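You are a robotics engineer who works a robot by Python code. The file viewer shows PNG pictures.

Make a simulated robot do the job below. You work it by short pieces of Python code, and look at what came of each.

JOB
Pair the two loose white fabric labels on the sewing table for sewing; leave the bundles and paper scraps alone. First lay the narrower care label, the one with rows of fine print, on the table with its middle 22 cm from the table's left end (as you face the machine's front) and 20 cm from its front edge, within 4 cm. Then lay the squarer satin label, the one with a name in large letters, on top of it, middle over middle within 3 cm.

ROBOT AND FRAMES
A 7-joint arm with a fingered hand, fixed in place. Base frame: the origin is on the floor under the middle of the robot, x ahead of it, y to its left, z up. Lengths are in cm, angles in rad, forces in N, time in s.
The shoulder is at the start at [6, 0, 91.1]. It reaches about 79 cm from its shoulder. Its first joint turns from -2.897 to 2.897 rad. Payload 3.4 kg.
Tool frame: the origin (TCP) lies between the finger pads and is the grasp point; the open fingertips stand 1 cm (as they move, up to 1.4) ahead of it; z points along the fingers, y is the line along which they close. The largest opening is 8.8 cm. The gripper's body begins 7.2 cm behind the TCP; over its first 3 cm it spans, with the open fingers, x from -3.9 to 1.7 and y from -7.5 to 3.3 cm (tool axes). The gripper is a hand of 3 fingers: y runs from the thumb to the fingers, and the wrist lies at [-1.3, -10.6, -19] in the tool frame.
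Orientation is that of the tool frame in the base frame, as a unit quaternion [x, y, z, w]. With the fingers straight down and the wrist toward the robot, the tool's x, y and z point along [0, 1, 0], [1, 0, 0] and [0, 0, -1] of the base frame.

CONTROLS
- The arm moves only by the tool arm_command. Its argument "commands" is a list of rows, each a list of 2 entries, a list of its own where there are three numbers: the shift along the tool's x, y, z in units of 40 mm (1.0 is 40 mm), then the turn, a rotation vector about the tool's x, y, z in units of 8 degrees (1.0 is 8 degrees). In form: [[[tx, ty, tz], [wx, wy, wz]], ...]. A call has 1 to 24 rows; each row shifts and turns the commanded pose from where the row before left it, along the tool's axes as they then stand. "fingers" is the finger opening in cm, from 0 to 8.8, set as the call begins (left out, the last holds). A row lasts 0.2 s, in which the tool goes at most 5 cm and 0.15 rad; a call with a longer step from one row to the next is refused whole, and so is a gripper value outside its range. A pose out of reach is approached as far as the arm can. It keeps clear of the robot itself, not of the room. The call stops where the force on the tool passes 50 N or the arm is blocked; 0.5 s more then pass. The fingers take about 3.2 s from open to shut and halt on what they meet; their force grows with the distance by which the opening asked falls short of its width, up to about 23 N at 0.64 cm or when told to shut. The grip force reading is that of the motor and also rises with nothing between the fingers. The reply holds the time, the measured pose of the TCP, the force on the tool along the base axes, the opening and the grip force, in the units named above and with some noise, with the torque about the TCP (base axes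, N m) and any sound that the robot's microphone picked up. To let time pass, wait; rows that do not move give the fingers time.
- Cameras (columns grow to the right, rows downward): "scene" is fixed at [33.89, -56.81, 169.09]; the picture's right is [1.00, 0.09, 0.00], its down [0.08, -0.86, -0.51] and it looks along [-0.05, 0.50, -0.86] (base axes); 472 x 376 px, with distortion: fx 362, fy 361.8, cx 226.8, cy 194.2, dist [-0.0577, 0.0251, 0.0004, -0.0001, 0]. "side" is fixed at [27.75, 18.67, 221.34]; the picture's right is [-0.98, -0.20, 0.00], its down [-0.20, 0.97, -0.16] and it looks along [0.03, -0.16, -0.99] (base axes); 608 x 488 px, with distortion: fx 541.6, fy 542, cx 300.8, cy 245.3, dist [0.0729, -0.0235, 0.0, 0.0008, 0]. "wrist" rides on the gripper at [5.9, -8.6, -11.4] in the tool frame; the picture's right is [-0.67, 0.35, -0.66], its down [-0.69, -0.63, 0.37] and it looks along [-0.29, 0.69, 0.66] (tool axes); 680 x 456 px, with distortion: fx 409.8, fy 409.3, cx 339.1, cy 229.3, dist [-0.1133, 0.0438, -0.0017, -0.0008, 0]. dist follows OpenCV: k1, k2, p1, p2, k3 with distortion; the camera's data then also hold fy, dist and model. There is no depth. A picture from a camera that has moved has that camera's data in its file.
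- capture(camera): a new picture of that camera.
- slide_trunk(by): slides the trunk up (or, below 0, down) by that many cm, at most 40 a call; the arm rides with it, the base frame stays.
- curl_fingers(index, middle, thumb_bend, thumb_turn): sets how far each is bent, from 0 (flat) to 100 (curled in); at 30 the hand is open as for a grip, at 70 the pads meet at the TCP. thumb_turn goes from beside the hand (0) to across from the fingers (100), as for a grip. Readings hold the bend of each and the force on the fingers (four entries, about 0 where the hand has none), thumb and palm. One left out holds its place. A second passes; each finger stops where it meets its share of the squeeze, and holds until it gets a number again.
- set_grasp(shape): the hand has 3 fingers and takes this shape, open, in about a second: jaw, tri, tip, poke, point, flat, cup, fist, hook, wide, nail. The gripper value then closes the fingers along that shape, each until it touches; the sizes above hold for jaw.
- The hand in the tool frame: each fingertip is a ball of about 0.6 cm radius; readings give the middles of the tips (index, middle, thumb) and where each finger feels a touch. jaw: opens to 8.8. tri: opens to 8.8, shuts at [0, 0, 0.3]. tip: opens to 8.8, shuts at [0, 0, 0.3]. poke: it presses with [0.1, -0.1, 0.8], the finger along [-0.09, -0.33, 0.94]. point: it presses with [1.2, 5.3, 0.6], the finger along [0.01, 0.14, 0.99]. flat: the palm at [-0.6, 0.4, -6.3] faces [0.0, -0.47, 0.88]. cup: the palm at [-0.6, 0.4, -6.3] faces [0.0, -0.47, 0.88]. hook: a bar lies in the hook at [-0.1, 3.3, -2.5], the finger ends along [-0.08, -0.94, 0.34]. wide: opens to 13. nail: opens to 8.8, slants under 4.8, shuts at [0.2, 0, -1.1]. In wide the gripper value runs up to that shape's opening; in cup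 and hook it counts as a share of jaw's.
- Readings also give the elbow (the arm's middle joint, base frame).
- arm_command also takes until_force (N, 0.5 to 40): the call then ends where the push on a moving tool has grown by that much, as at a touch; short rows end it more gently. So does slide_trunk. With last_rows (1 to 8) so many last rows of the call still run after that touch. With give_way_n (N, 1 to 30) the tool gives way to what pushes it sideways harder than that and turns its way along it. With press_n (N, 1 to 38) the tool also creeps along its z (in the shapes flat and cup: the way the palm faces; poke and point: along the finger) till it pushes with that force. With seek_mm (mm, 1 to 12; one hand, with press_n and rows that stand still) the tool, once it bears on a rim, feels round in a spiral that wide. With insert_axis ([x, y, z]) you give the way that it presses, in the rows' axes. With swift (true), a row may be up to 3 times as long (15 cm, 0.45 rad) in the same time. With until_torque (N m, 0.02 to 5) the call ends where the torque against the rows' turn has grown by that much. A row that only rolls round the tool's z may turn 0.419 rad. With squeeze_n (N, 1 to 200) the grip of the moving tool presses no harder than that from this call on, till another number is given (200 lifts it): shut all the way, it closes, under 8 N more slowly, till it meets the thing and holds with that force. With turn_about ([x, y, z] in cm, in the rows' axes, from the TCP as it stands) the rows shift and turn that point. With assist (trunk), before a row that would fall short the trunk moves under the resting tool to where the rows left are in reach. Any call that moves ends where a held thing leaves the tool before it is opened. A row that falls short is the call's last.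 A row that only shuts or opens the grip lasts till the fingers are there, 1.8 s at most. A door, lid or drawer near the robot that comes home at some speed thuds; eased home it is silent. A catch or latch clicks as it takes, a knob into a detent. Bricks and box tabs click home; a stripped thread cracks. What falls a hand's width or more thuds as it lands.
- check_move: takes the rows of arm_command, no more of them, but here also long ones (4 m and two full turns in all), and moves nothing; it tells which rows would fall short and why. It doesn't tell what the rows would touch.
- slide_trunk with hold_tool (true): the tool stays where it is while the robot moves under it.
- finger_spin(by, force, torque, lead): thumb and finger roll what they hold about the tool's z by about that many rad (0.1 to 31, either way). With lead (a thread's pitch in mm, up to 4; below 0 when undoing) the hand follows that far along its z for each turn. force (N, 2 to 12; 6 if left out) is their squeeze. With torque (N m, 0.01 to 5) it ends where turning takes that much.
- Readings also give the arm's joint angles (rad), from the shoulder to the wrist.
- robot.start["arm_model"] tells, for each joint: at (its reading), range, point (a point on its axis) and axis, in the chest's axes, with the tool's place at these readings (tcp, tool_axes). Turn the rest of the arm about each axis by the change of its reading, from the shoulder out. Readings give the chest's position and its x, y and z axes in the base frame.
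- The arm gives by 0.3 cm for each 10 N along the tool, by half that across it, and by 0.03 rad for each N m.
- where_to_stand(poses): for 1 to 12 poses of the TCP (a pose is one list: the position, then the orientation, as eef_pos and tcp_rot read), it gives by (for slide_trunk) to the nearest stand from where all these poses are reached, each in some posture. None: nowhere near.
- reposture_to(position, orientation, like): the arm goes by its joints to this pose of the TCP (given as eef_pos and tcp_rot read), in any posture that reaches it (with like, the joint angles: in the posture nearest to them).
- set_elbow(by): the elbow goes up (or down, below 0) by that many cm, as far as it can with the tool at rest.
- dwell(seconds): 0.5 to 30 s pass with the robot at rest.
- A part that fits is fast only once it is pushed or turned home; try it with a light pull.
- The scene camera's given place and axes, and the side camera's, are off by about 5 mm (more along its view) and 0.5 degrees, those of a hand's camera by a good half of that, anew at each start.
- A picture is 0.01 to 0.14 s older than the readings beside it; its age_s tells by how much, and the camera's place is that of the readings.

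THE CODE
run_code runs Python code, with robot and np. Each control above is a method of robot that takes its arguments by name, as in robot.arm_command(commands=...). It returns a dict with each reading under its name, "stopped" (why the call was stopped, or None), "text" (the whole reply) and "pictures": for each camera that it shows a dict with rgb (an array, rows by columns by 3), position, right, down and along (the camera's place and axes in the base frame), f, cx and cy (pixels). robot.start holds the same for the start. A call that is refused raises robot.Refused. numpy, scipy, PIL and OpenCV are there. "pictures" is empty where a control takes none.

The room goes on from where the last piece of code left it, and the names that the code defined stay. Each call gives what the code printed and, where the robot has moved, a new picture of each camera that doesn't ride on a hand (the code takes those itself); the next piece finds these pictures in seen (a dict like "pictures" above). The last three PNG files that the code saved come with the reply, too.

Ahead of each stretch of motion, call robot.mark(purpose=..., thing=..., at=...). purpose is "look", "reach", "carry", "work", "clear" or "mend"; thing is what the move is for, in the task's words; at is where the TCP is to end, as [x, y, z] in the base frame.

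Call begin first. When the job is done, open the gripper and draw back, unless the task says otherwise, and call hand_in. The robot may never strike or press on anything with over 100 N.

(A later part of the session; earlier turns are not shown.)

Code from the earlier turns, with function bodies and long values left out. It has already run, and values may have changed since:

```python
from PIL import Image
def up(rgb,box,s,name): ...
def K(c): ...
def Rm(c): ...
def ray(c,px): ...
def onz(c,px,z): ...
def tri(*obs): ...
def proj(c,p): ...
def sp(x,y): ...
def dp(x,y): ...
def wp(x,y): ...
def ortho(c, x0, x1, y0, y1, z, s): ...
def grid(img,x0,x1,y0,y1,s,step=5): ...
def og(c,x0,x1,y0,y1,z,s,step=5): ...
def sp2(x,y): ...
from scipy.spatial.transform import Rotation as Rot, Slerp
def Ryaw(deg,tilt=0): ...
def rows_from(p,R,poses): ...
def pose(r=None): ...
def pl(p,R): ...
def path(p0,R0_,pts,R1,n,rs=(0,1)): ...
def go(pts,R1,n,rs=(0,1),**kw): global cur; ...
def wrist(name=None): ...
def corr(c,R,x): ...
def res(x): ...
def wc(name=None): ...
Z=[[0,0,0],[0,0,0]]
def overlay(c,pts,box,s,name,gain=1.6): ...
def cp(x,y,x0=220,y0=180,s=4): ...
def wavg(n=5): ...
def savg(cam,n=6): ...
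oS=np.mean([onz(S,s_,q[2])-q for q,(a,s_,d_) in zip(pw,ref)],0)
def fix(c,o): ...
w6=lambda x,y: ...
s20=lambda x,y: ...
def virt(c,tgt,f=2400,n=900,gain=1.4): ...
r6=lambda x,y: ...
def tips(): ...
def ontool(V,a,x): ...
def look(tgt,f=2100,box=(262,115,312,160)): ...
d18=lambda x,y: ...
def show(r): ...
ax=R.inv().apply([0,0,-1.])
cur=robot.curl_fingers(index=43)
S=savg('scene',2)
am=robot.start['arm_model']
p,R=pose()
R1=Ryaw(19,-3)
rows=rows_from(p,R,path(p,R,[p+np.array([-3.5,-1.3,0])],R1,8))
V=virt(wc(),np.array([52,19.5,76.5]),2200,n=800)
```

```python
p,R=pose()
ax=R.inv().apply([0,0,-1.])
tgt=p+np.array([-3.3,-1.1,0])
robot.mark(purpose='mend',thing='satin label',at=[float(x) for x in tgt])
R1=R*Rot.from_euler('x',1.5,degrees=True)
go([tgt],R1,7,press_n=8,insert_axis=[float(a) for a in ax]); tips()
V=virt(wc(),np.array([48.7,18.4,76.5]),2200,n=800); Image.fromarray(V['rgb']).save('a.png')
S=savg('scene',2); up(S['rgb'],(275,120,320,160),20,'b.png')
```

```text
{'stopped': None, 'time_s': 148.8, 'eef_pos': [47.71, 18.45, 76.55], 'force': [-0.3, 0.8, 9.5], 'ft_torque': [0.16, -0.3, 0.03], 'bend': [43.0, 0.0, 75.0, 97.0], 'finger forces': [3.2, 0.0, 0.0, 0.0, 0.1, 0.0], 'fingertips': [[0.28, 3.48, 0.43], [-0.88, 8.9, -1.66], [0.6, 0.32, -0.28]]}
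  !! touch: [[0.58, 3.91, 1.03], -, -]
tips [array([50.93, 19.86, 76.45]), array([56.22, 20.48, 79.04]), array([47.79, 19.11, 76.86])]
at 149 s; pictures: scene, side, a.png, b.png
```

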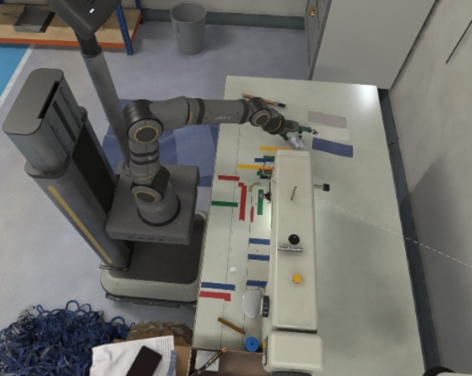

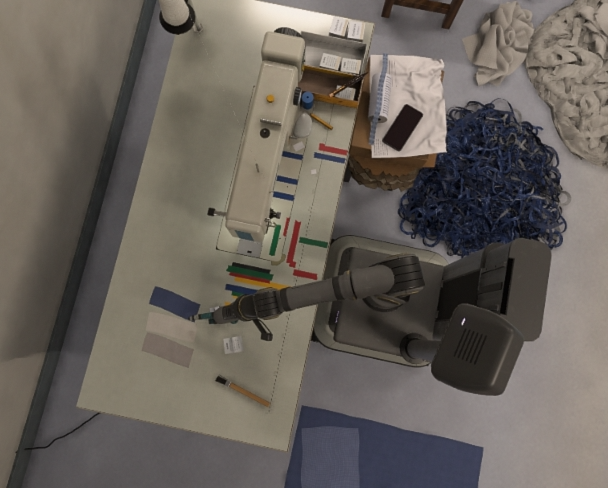

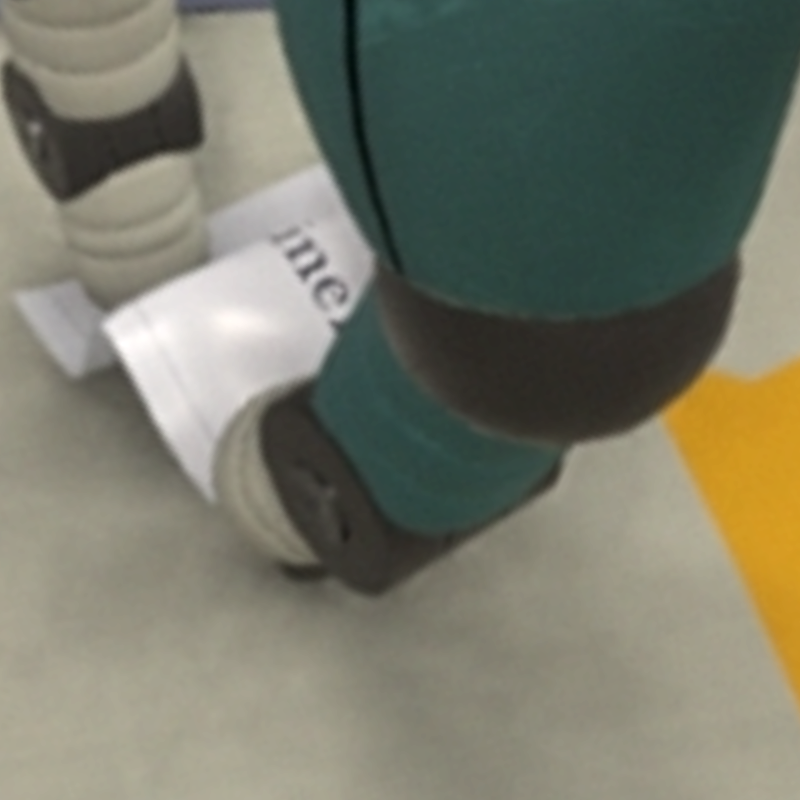

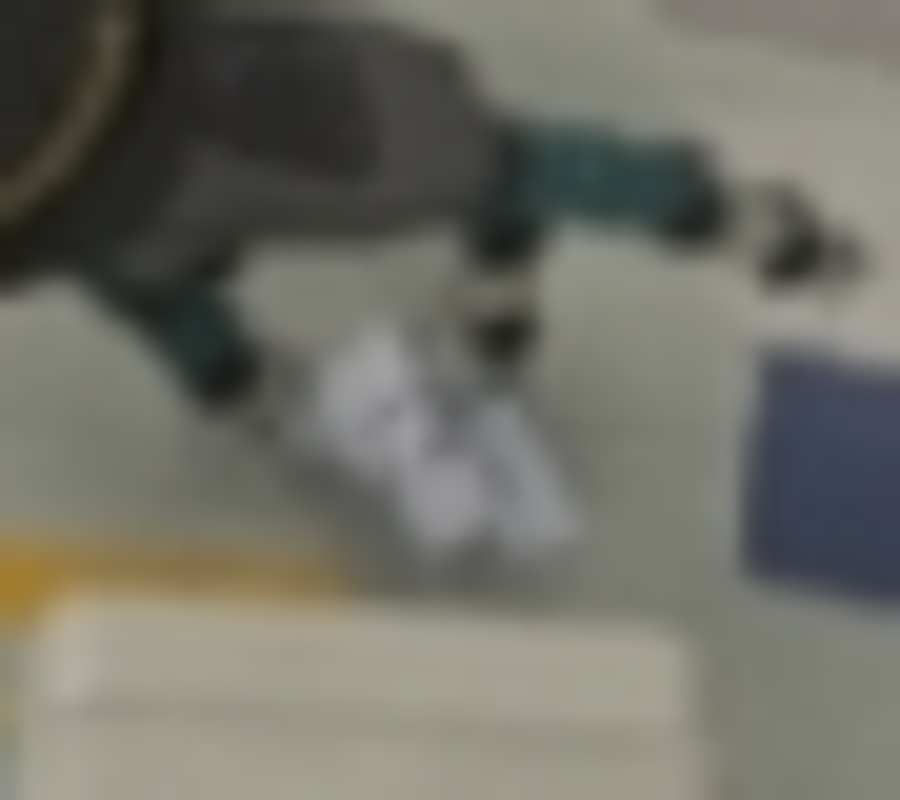

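```python
p,R=pose()
tgt=np.array([48.6,18.3,79.3])
robot.mark(purpose='mend',thing='satin label',at=[float(x) for x in tgt])
go([p+np.array([0.25,0.08,1.0]),tgt],Ryaw(19,-3),6)
cur=robot.curl_fingers(thumb_bend=38,thumb_turn=100,middle=43); show(cur)
V=look(np.array([50.5,18,76.3]),f=2100,box=(275,120,320,160))
```

```text
{'stopped': 'stopped in row 4: the held thing left the tool; the commanded pose is now the measured one', 'time_s': 150.1, 'eef_pos': [48.18, 18.55, 77.92], 'force': [-0.7, 0.3, -0.2], 'ft_torque': [-0.04, 0.01, -0.02], 'bend': [43.0, 0.0, 80.0, 96.0], 'finger forces': [0.1, 0.0, 0.0, 0.0, 0.0, 0.0], 'fingertips': [[0.36, 3.57, 0.3], [-0.88, 8.9, -1.66], [0.3, 0.3, -0.14]]}
  !! stopped in row 4: the held thing left the tool; the commanded pose is now the measured one
{'stopped': None, 'time_s': 151.6, 'eef_pos': [48.21, 18.54, 77.92], 'force': [-0.1, 0.3, -0.3], 'ft_torque': [0.0, -0.03, -0.01], 'bend': [43.0, 26.0, 39.0, 98.0], 'finger forces': [0.0, 0.0, 0.0, 0.0, 0.1, 0.0], 'fingertips': [[0.36, 3.57, 0.3], [-0.99, 5.65, 0.37], [-0.01, -4.04, 0.27]]}
  !! mean force: [-0.04, -0.2, 0.0]
tips [array([51.47, 20.06, 77.81]), array([53.88, 19.47, 77.86]), array([44.42, 17.21, 77.43])]
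at 152 s; pictures: scene, side, a.png, b.png
```

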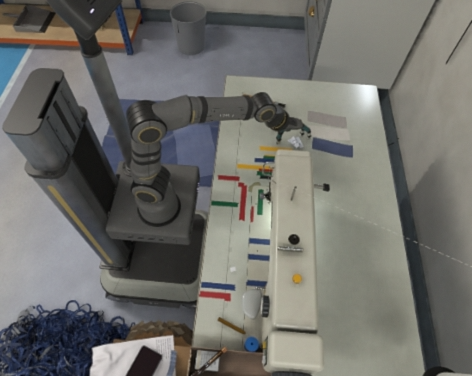

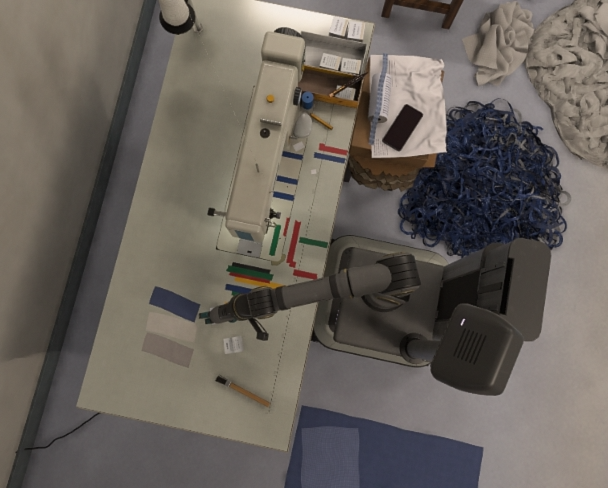

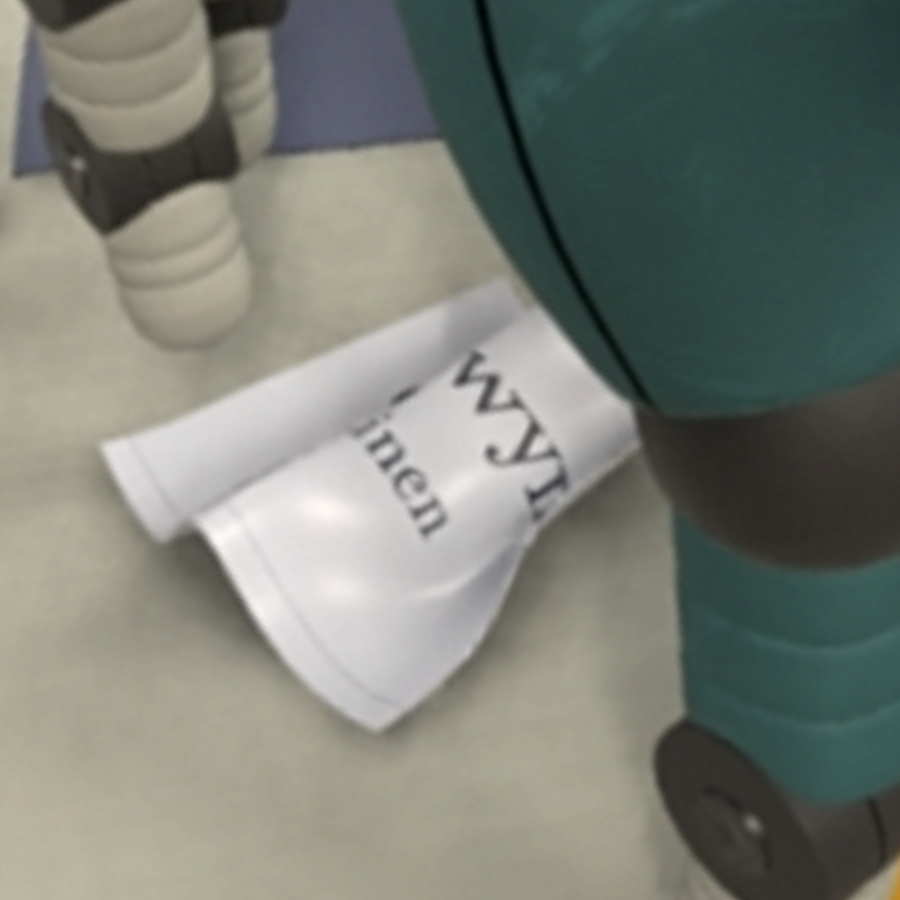

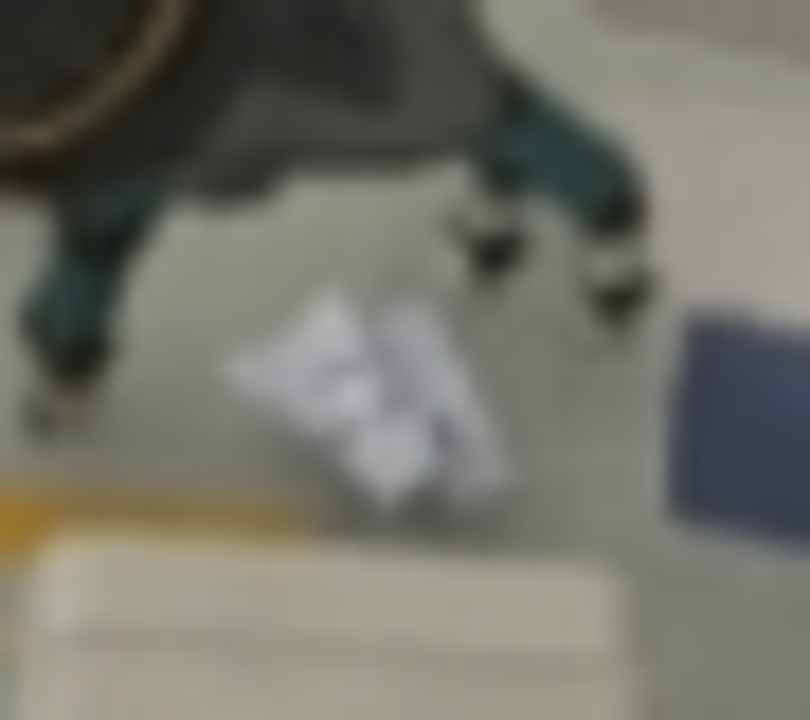

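```python
S=savg('scene',12); up(S['rgb'],(281,129,311,154),32,'b.png')
for nm,px in dict(A=(100,445),B=(165,543),C=(197,518),D=(377,733),E=(503,278),F=(540,308),G=(638,425),H=(527,537)).items():
    print(nm,[np.round(onz(V,px,z)[:2],2) for z in (76.0,76.5,77.0)])
print(V['position'])
```

```text
A [array([51.61, 20.95]), array([51.07, 20.95]), array([50.53, 20.96])]
B [array([50.27, 20.56]), array([49.78, 20.58]), array([49.29, 20.6 ])]
C [array([50.5 , 20.24]), array([50.  , 20.28]), array([49.51, 20.32])]
D [array([47.83, 19.24]), array([47.44, 19.32]), array([47.05, 19.39])]
E [array([53.04, 16.84]), array([52.44, 17.01]), array([51.85, 17.18])]
F [array([52.51, 16.62]), array([51.94, 16.79]), array([51.36, 16.97])]
G [array([50.72, 16.2 ]), array([50.21, 16.39]), array([49.71, 16.58])]
H [array([49.6 , 17.54]), array([49.14, 17.68]), array([48.68, 17.82])]
[37.66 21.16 88.92]
at 152 s; pictures: b.png
```

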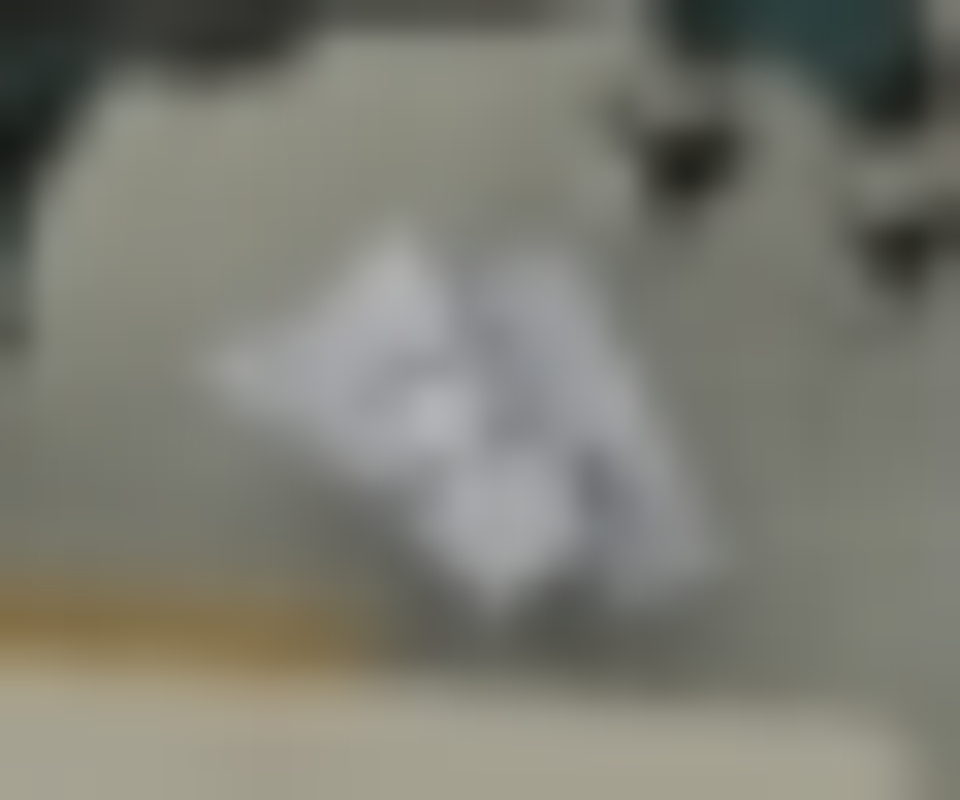

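```python
Sf=fix(S,oS)
def sp(u,v): return (281+u/32-0.5,129+v/32-0.5)
P={}
for nm,(a,b) in dict(A=((100,445),(560,240)),C=((197,518),(405,215)),D=((377,733),(185,368)),E=((503,278),(732,565)),F=((540,308),(585,520)),G=((645,410),(497,620)),H=((527,537),(370,480))).items():
    P[nm],e=tri((V,a),(Sf,sp(*b))); print(nm,np.round(P[nm],2),e)
print('valley top end',onz(Sf,sp(625,612),76.0))
print('AE',np.linalg.norm(P['A']-P['E']),'CF',np.linalg.norm(P['C']-P['F']),'CD',np.linalg.norm(P['C']-P['D']))
V2=virt(wavg(6),[50.3,18.2,76.5],3400,n=1000,gain=1.3); Image.fromarray(V2['rgb']).save('a.png')
```

```text
A [51.19 20.9  76.29] [0.09, 0.09]
C [49.41 20.32 77.09] [0.01, 0.01]
D [47.5  19.15 76.07] [0.25, 0.25]
E [52.87 16.88 76.12] [0.02, 0.02]
F [51.35 16.86 76.84] [0.15, 0.15]
G [50.59 16.08 76.11] [0.15, 0.15]
H [49.24 17.58 76.26] [0.1, 0.1]
valley top end [51.78 16.25 76.  ]
AE 4.361490113601914 CF 3.97115742479156 CD 2.4579695619850033
at 152 s; pictures: a.png
```

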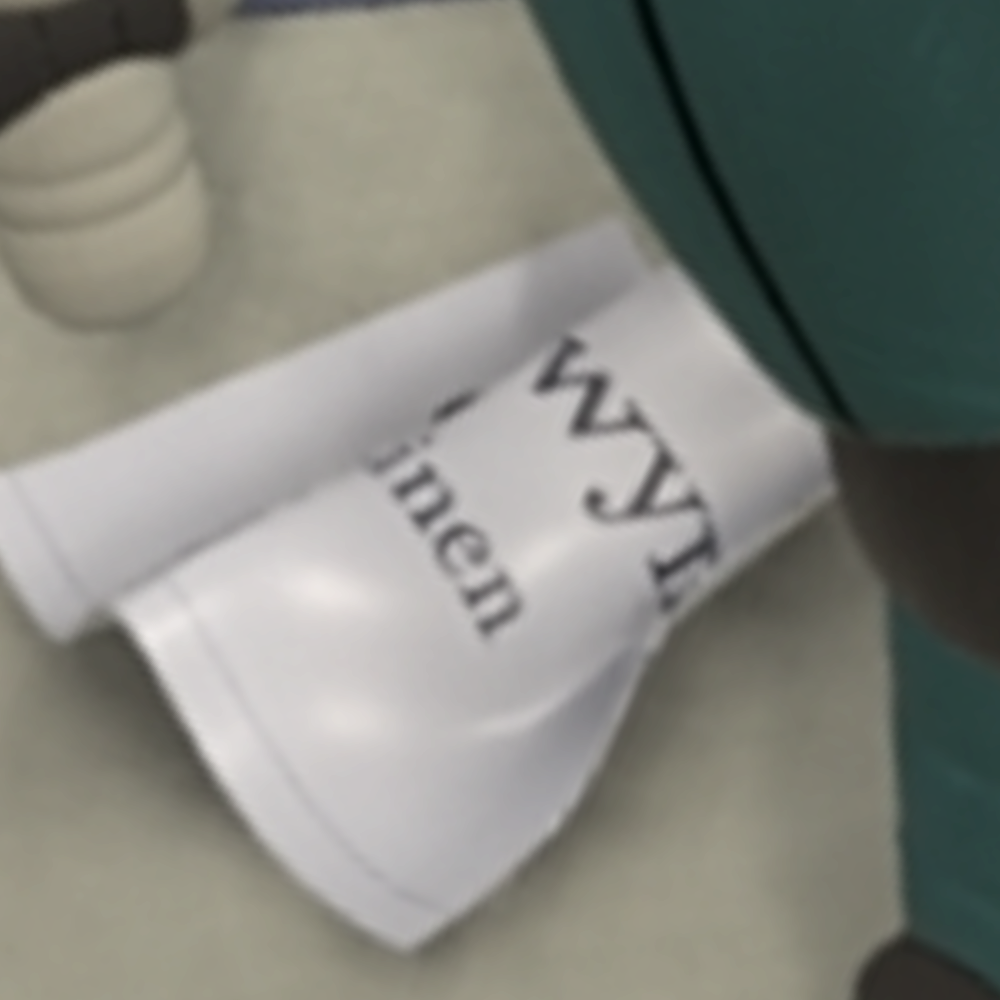

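```python
p,R=pose()
tgt=np.array([49.95,19.17,78.4])
robot.mark(purpose='mend',thing='satin label',at=[49.95,19.17,77.0])
R1=Ryaw(23,1.5)
rows=rows_from(p,R,path(p,R,[np.array([48.7,18.7,78.5]),tgt],R1,6))+[Z]*2
cur=robot.arm_command(commands=rows,fingers=1.25); show(cur)
V=look(np.array([50.2,18.6,76.4]),f=2600,box=(275,120,320,160))
```

```text
{'stopped': None, 'time_s': 153.7, 'eef_pos': [49.88, 19.0, 78.2], 'force': [-0.6, -1.2, 0.7], 'ft_torque': [-0.01, -0.03, -0.01], 'bend': [65.0, 64.0, 64.0, 100.0], 'finger forces': [0.1, 0.1, 0.1, 0.0, 0.0, 0.0], 'fingertips': [[0.51, 1.22, 0.28], [-0.9, 1.17, 0.3], [-0.07, -1.32, 0.28]]}
  !! mean force: [-0.01, 0.13, -0.18]
tips [array([50.8 , 19.94, 77.88]), array([51.3 , 18.62, 77.87]), array([48.68, 18.42, 77.96])]
at 154 s; pictures: scene, side, a.png, b.png
```

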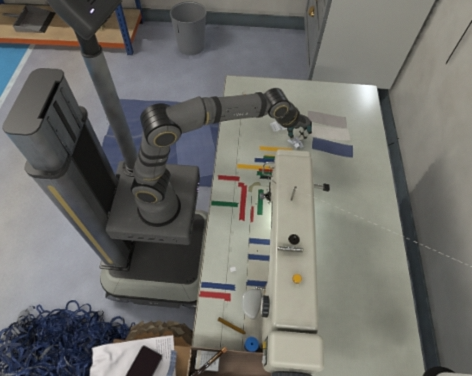

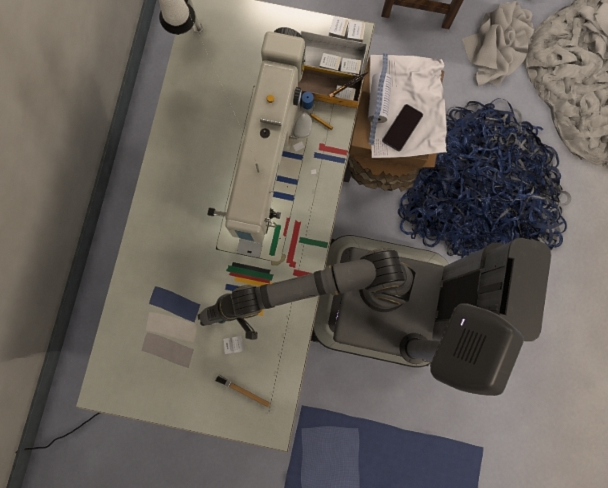

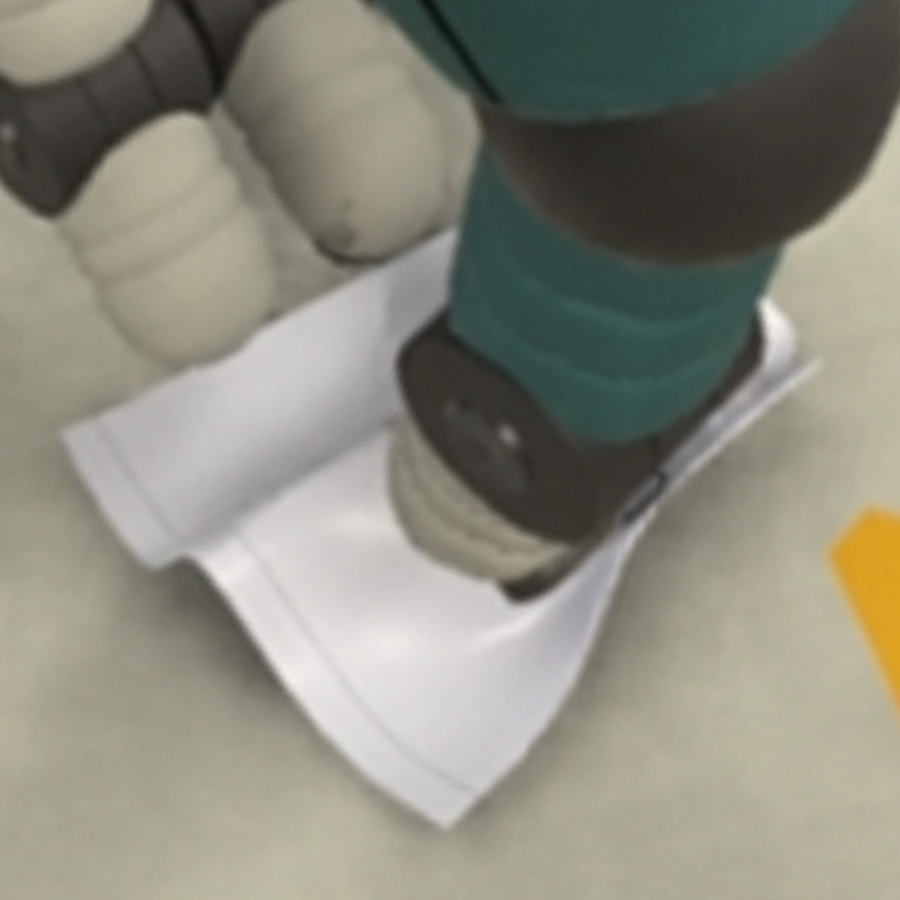

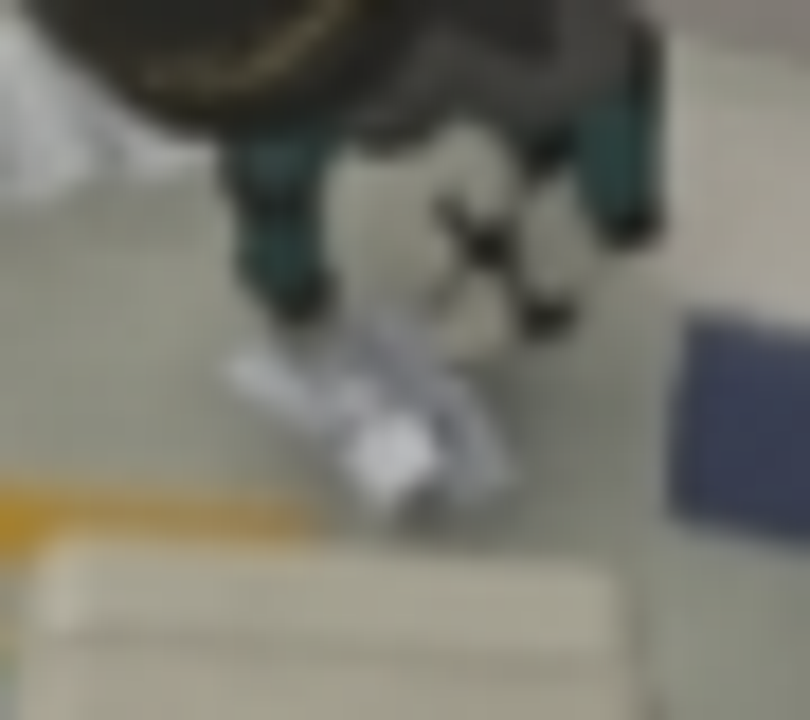

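```python
robot.mark(purpose='mend',thing='satin label',at=[50.03,19.28,76.9])
go([[50.02,19.27,77.7],[50.03,19.28,76.7]],Ryaw(23,1.5),7,until_force=2.5); tips()
V0=virt(wc(),np.array([50.2,18.6,76.4]),2200,n=800)
cur=robot.arm_command(commands=[Z]*3,press_n=7); show(cur); tips()
V1=virt(wc(),np.array([50.2,18.6,76.4]),2200,n=800)
Image.fromarray(np.hstack([V0['rgb'],V1['rgb']])).save('a.png')
```

```text
{'stopped': None, 'time_s': 155.4, 'eef_pos': [49.97, 19.39, 77.12], 'force': [0.0, -0.6, 2.4], 'ft_torque': [0.0, -0.04, 0.02], 'bend': [65.0, 65.0, 64.0, 100.0], 'finger forces': [0.1, 0.0, 0.0, 0.0, 0.0, 0.0], 'fingertips': [[0.51, 1.22, 0.28], [-0.9, 1.17, 0.3], [-0.07, -1.32, 0.28]]}
tips [array([50.88, 20.34, 76.81]), array([51.39, 19.02, 76.79]), array([48.78, 18.8 , 76.88])]
{'stopped': None, 'time_s': 156.7, 'eef_pos': [50.0, 19.41, 77.12], 'force': [-0.4, -0.4, 6.5], 'ft_torque': [0.03, -0.04, 0.0], 'bend': [65.0, 65.0, 65.0, 100.0], 'finger forces': [0.8, 0.1, 0.0, 0.0, 0.3, 0.0], 'fingertips': [[0.47, 1.09, 0.31], [-0.9, 1.17, 0.3], [0.03, -1.22, 0.36]]}
  !! mean force: [-0.15, 0.2, 6.02]
  !! touch: [[0.82, 1.17, 0.98], -, -]
tips [array([50.81, 20.27, 76.78]), array([51.42, 19.04, 76.79]), array([48.86, 18.95, 76.79])]
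at 157 s; pictures: scene, side, a.png
```

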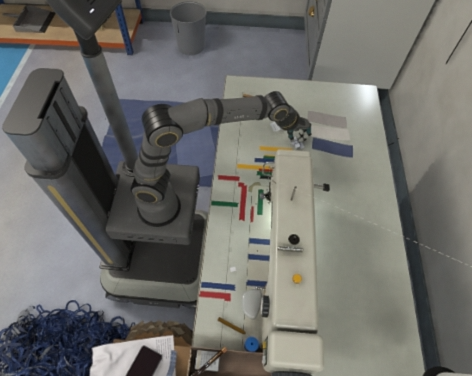

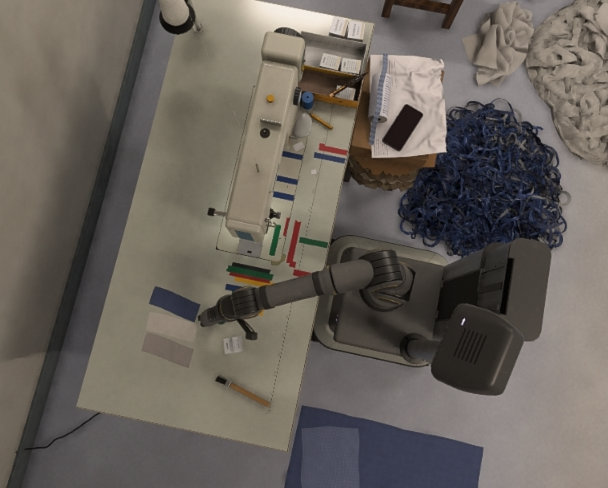

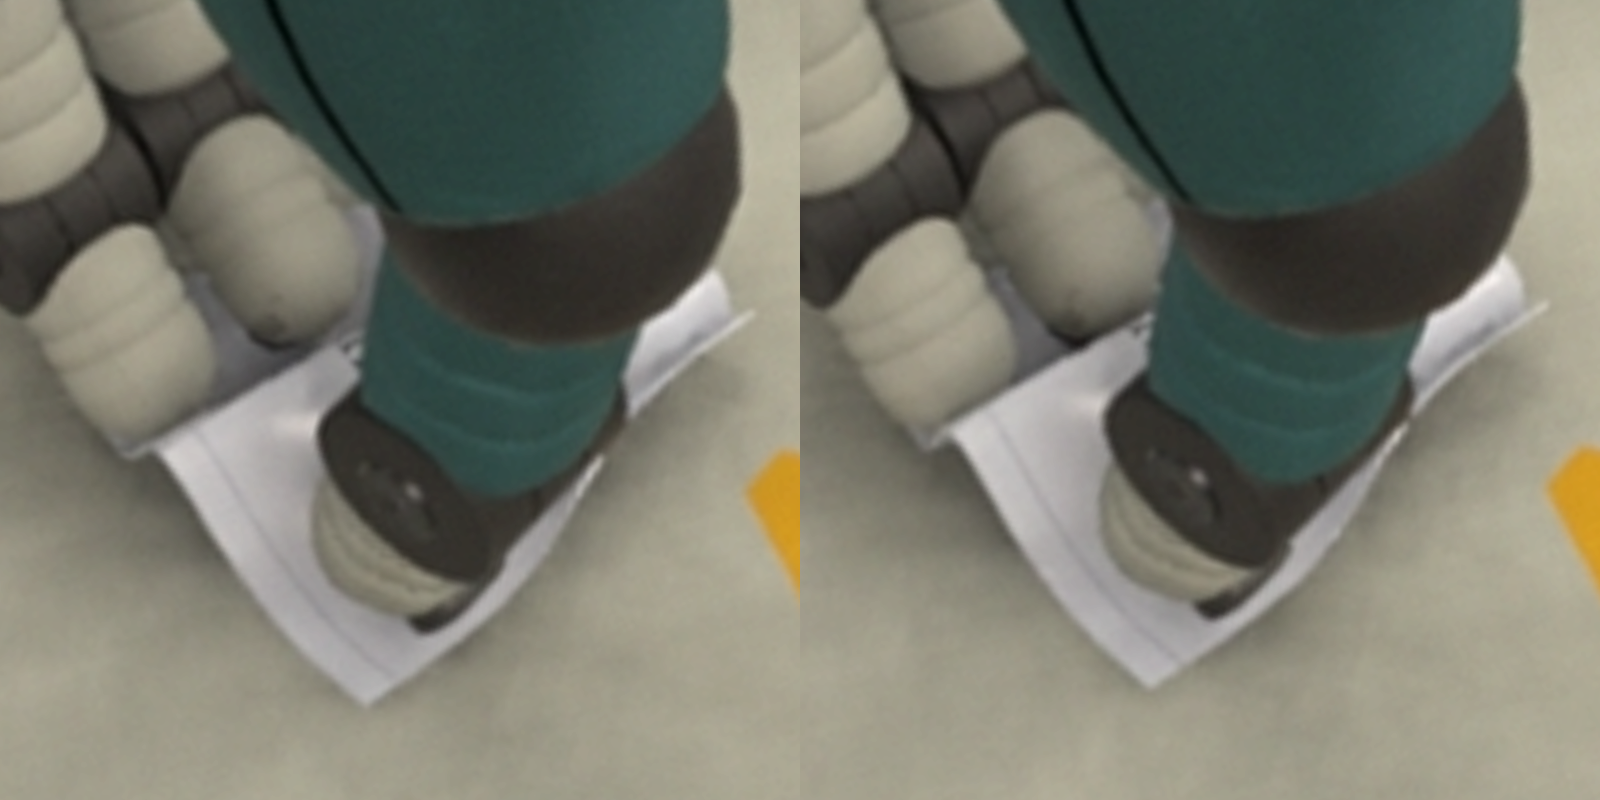

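```python
robot.mark(purpose='mend',thing='satin label',at=[50.0,19.4,77.05])
cur=robot.arm_command(commands=[Z]*3,press_n=9,fingers=2.3); show(cur); tips()
V=virt(wc(),np.array([50.2,18.6,76.4]),2200,n=900); Image.fromarray(V['rgb']).save('a.png')
S=savg('scene',2); up(S['rgb'],(275,120,320,160),20,'b.png')
```

```text
{'stopped': None, 'time_s': 158.4, 'eef_pos': [49.99, 19.37, 77.17], 'force': [-1.0, -2.0, 8.9], 'ft_torque': [0.07, -0.12, 0.01], 'bend': [58.0, 59.0, 60.0, 100.0], 'finger forces': [3.1, 0.1, 0.0, 0.0, 0.1, 0.1], 'fingertips': [[0.54, 1.8, 0.32], [-0.89, 1.74, 0.32], [-0.05, -1.8, 0.28]]}
  !! mean force: [-1.54, -1.28, 9.25]
  !! touch: [[0.91, 1.86, 0.99], -, -]
tips [array([51.42, 20.57, 76.81]), array([51.93, 19.24, 76.81]), array([48.35, 18.61, 76.93])]
at 158 s; pictures: scene, side, a.png, b.png
```

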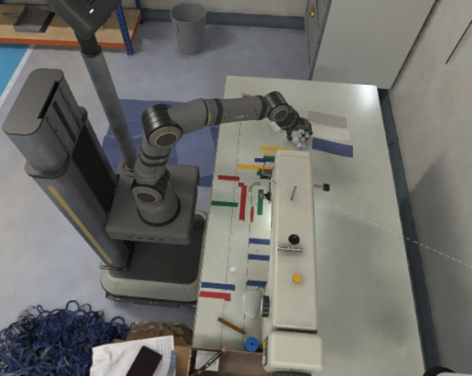

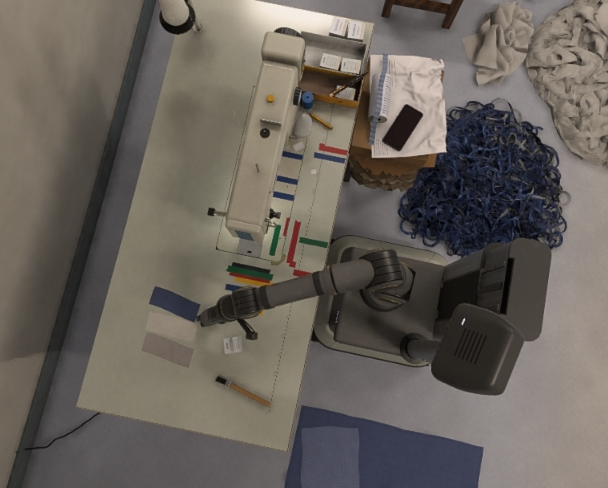

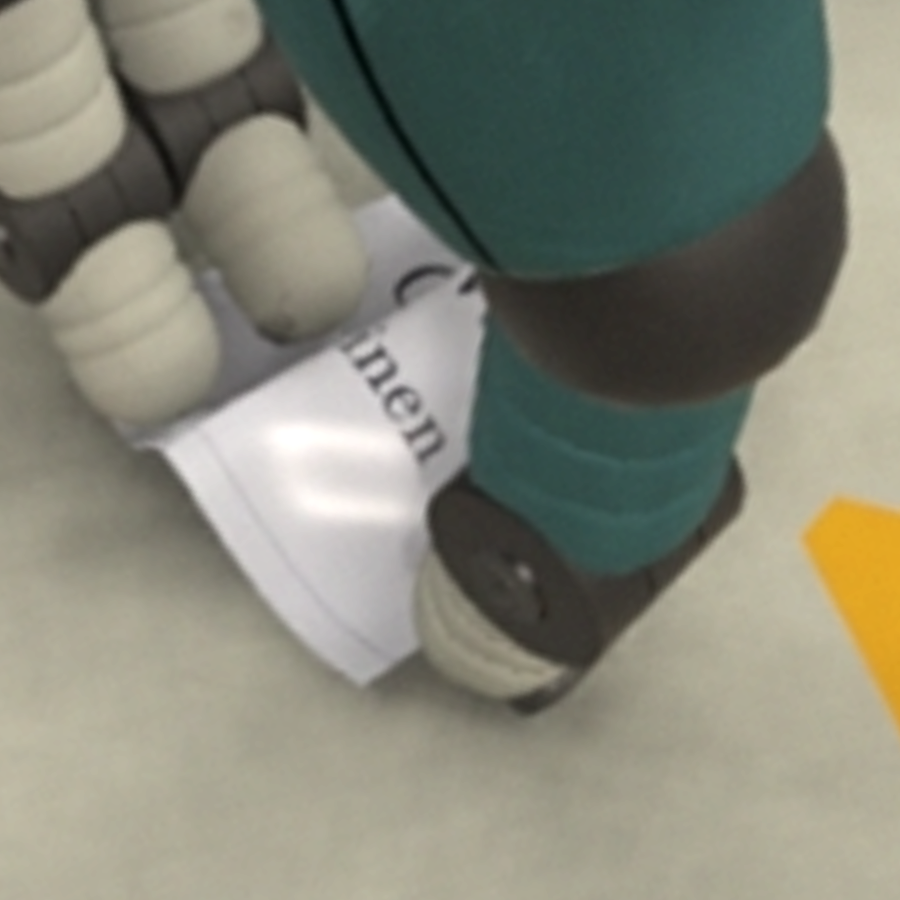

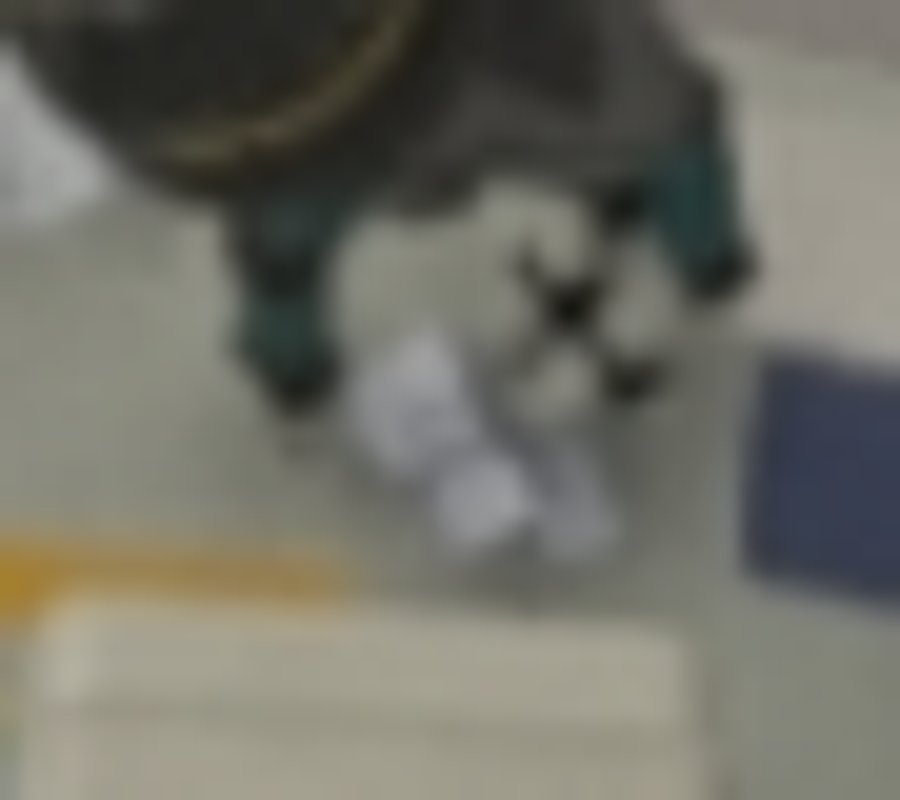

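```python
p,R=pose()
tgt=np.array([50.8,19.5,78.55])
robot.mark(purpose='mend',thing='satin label',at=[50.8,19.5,77.1])
R1=Ryaw(23,-3)
go([p+np.array([0,0,1.45])],R1,4); tips()
```

```text
{'stopped': None, 'time_s': 160.0, 'eef_pos': [50.04, 19.4, 77.95], 'force': [0.7, -0.1, -0.3], 'ft_torque': [0.02, 0.05, 0.02], 'bend': [59.0, 59.0, 60.0, 100.0], 'finger forces': [0.0, 0.0, 0.0, 0.1, 0.0, 0.0], 'fingertips': [[0.54, 1.8, 0.32], [-0.88, 1.69, 0.38], [-0.05, -1.8, 0.28]]}
tips [array([51.5 , 20.6 , 77.72]), array([51.95, 19.25, 77.65]), array([48.41, 18.66, 77.58])]
at 160 s; pictures: scene, side
```

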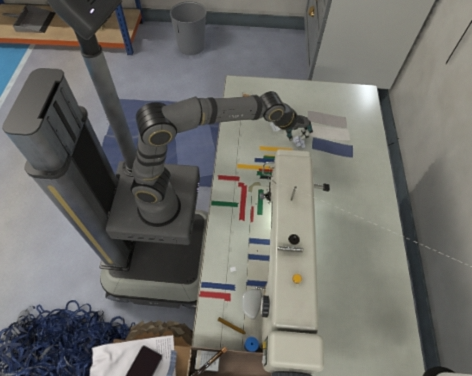

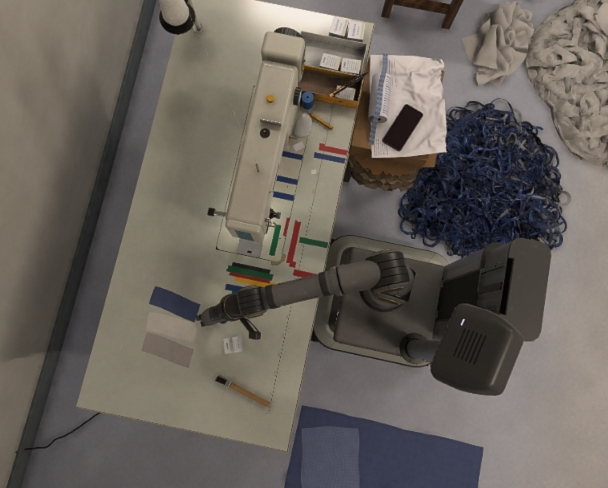

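```python
go([[50.3,19.45,78.4],[50.8,19.5,78.5]],Ryaw(23,-3),5,fingers=0.6)
V=look(np.array([50.7,18.8,76.4]),f=2600,box=(275,120,320,160))
```

```text
{'stopped': None, 'time_s': 161.3, 'eef_pos': [50.87, 19.37, 78.62], 'force': [-0.1, -0.1, 0.7], 'ft_torque': [0.0, 0.01, -0.01], 'bend': [68.0, 68.0, 67.0, 100.0], 'finger forces': [0.0, 0.0, 0.1, 0.0, 0.0, 0.0], 'fingertips': [[0.5, 0.8, 0.28], [-0.99, 0.9, 0.23], [-0.02, -1.0, 0.24]]}
tips [array([51.42, 20.15, 78.38]), array([52.1 , 18.82, 78.44]), array([49.97, 18.96, 78.33])]
at 161 s; pictures: scene, side, a.png, b.png
```

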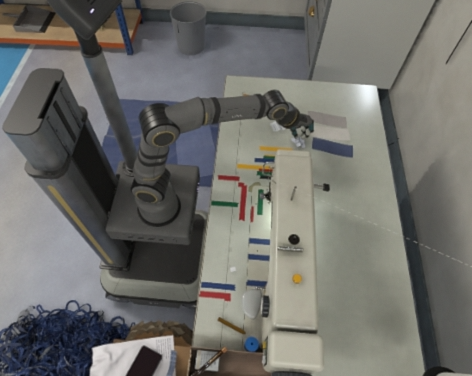

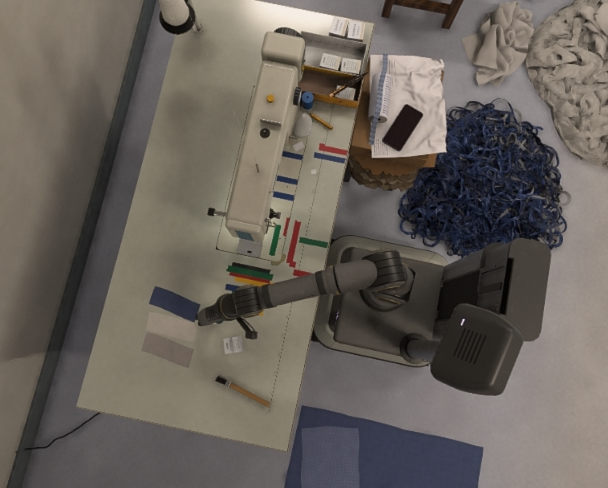

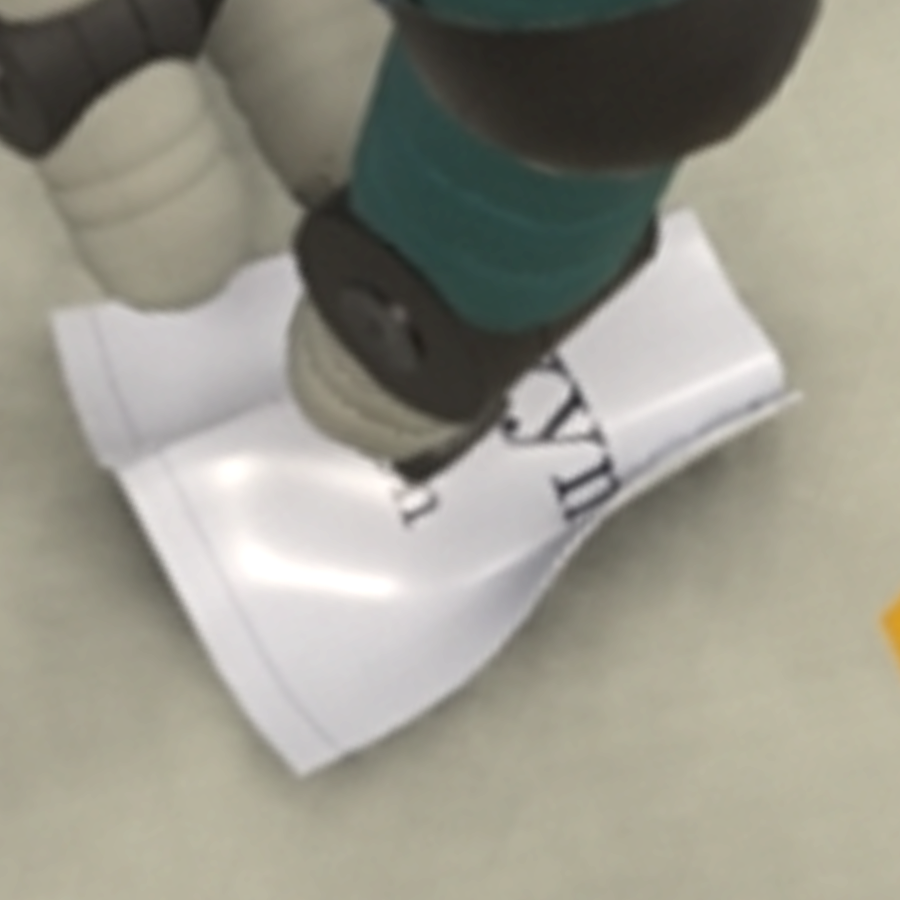

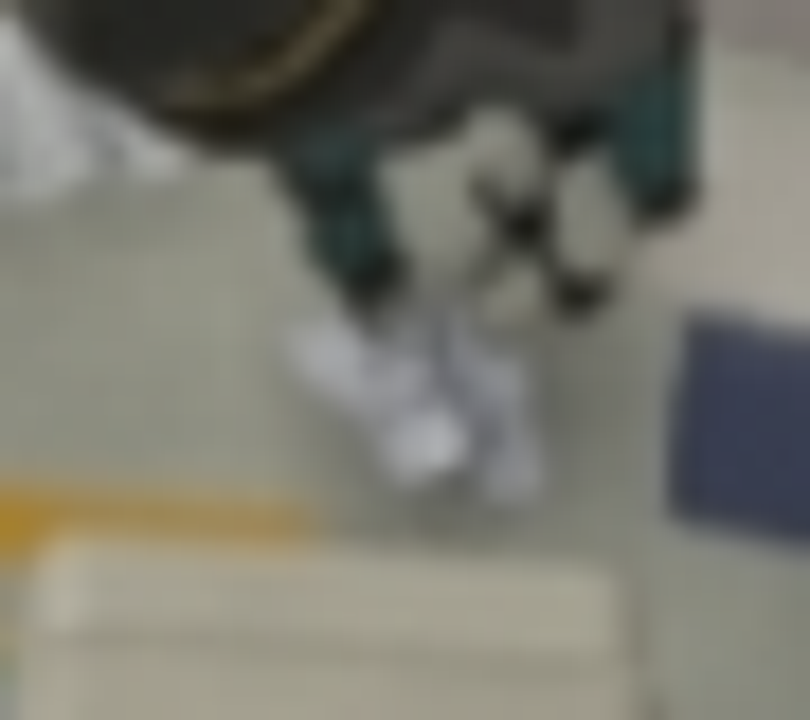

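```python
for nm,px in dict(A=(50,313),B=(100,462),C=(118,472),C2=(290,402),D=(302,777),F=(692,210),G2=(783,370),G=(802,395),H=(590,525),K=(490,665)).items():
    print(nm,[np.round(onz(V,px,z)[:2],2) for z in (76.05,76.5,77.0)])
S=savg('scene',12); up(S['rgb'],(283,129,313,154),32,'b.png')
```

```text
A [array([52.89, 21.12]), array([52.47, 21.13]), array([51.99, 21.15])]
B [array([51.47, 21.01]), array([51.09, 21.03]), array([50.67, 21.05])]
C [array([51.35, 20.91]), array([50.98, 20.93]), array([50.56, 20.95])]
C2 [array([51.67, 19.67]), array([51.28, 19.73]), array([50.85, 19.8 ])]
D [array([48.72, 20.24]), array([48.43, 20.29]), array([48.11, 20.33])]
F [array([52.72, 16.46]), array([52.3 , 16.63]), array([51.84, 16.82])]
G2 [array([51.09, 16.34]), array([50.73, 16.51]), array([50.32, 16.7 ])]
G [array([50.85, 16.29]), array([50.49, 16.46]), array([50.09, 16.66])]
H [array([50.13, 18.  ]), array([49.8 , 18.12]), array([49.43, 18.25])]
K [array([49.23, 18.93]), array([48.92, 19.01]), array([48.59, 19.11])]
at 161 s; pictures: b.png
```

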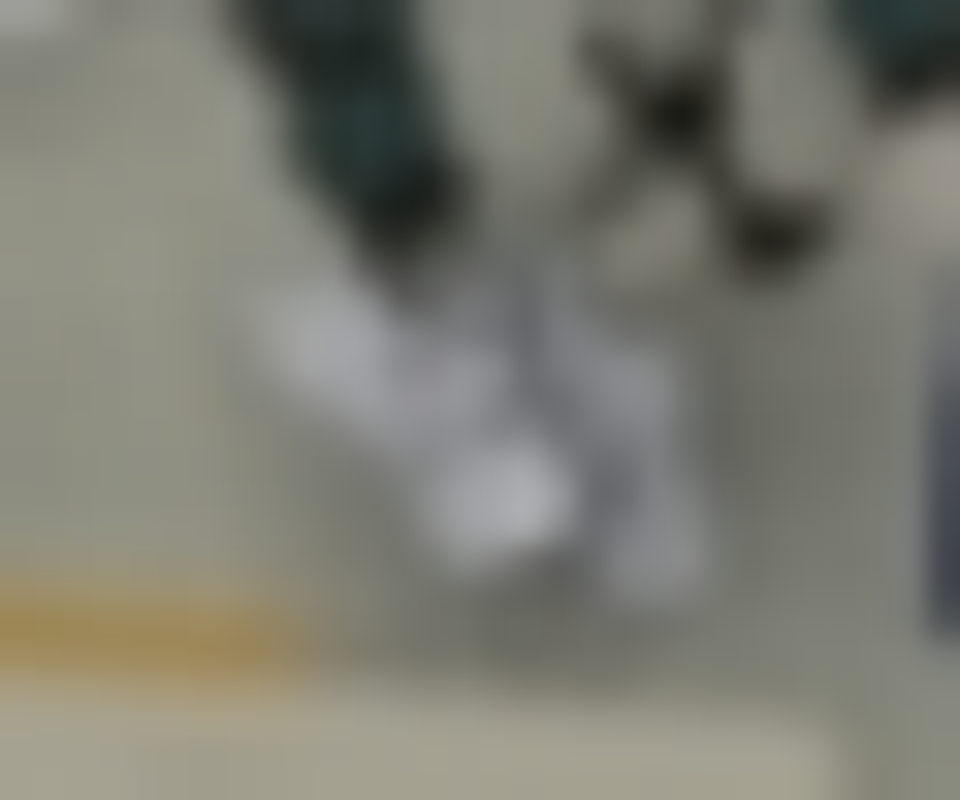

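```python
def cop():
    p,R=pose(); F=np.array(cur.get('mean force') or cur['force']); T=np.array(cur['ft_torque'])*100
    Fz=cur['force'][2]; h=-1.0; f=cur['force']
    x=(-T[1]+h*f[0])/Fz; y=(T[0]+h*f[1])/Fz
    print('CoP tool',np.round(R.inv().apply([x,y,0]),2))
robot.mark(purpose='mend',thing='satin label',at=[51.1,19.62,77.0])
go([[51.08,19.6,77.9],[51.1,19.62,76.8]],Ryaw(14,-3),7,rs=(0,0.5),until_force=2.5); tips()
V0=virt(wc(),np.array([50.8,18.8,76.4]),2200,n=800)
cur=robot.arm_command(commands=[Z]*3,press_n=8); show(cur); tips(); cop()
V1=virt(wc(),np.array([50.8,18.8,76.4]),2200,n=800)
Image.fromarray(np.hstack([V0['rgb'],V1['rgb']])).save('a.png')
```

```text
{'stopped': "stopped in row 7: the force on the tool changed by as much as was asked; the commanded pose now lies on the row's line, as far along as the tool got", 'time_s': 163.4, 'eef_pos': [51.02, 19.8, 77.01], 'force': [0.8, 0.5, 1.1], 'ft_torque': [-0.04, 0.05, -0.01], 'bend': [68.0, 67.0, 67.0, 100.0], 'finger forces': [0.0, 0.0, 0.0, 0.0, 0.4, 0.0], 'fingertips': [[0.5, 0.8, 0.28], [-0.99, 0.9, 0.23], [0.03, -0.9, 0.15]]}
  !! touch: [-, -, [0.32, -1.21, 0.98]]
  !! stopped in row 7: the force on the tool changed by as much as was asked; the commanded pose now lies on the row's line, as far along as the tool got
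tips [array([51.69, 20.48, 76.78]), array([52.14, 19.06, 76.83]), array([50.15, 19.61, 76.81])]
{'stopped': None, 'time_s': 164.6, 'eef_pos': [50.96, 19.74, 77.09], 'force': [-2.6, -0.6, 10.0], 'ft_torque': [0.02, 0.12, 0.03], 'bend': [68.0, 67.0, 69.0, 100.0], 'finger forces': [0.0, 0.0, 0.0, 0.0, 4.8, 0.0], 'fingertips': [[0.5, 0.8, 0.28], [-0.99, 0.9, 0.23], [0.03, -0.91, 0.33]]}
  !! mean force: [-0.67, -0.73, 6.83]
  !! touch: [-, -, [0.16, -1.2, 0.95]]
tips [array([51.63, 20.42, 76.86]), array([52.09, 19.  , 76.91]), array([50.09, 19.55, 76.7 ])]
CoP tool [ 0.48 -0.85 -0.05]
at 165 s; pictures: scene, side, a.png
```

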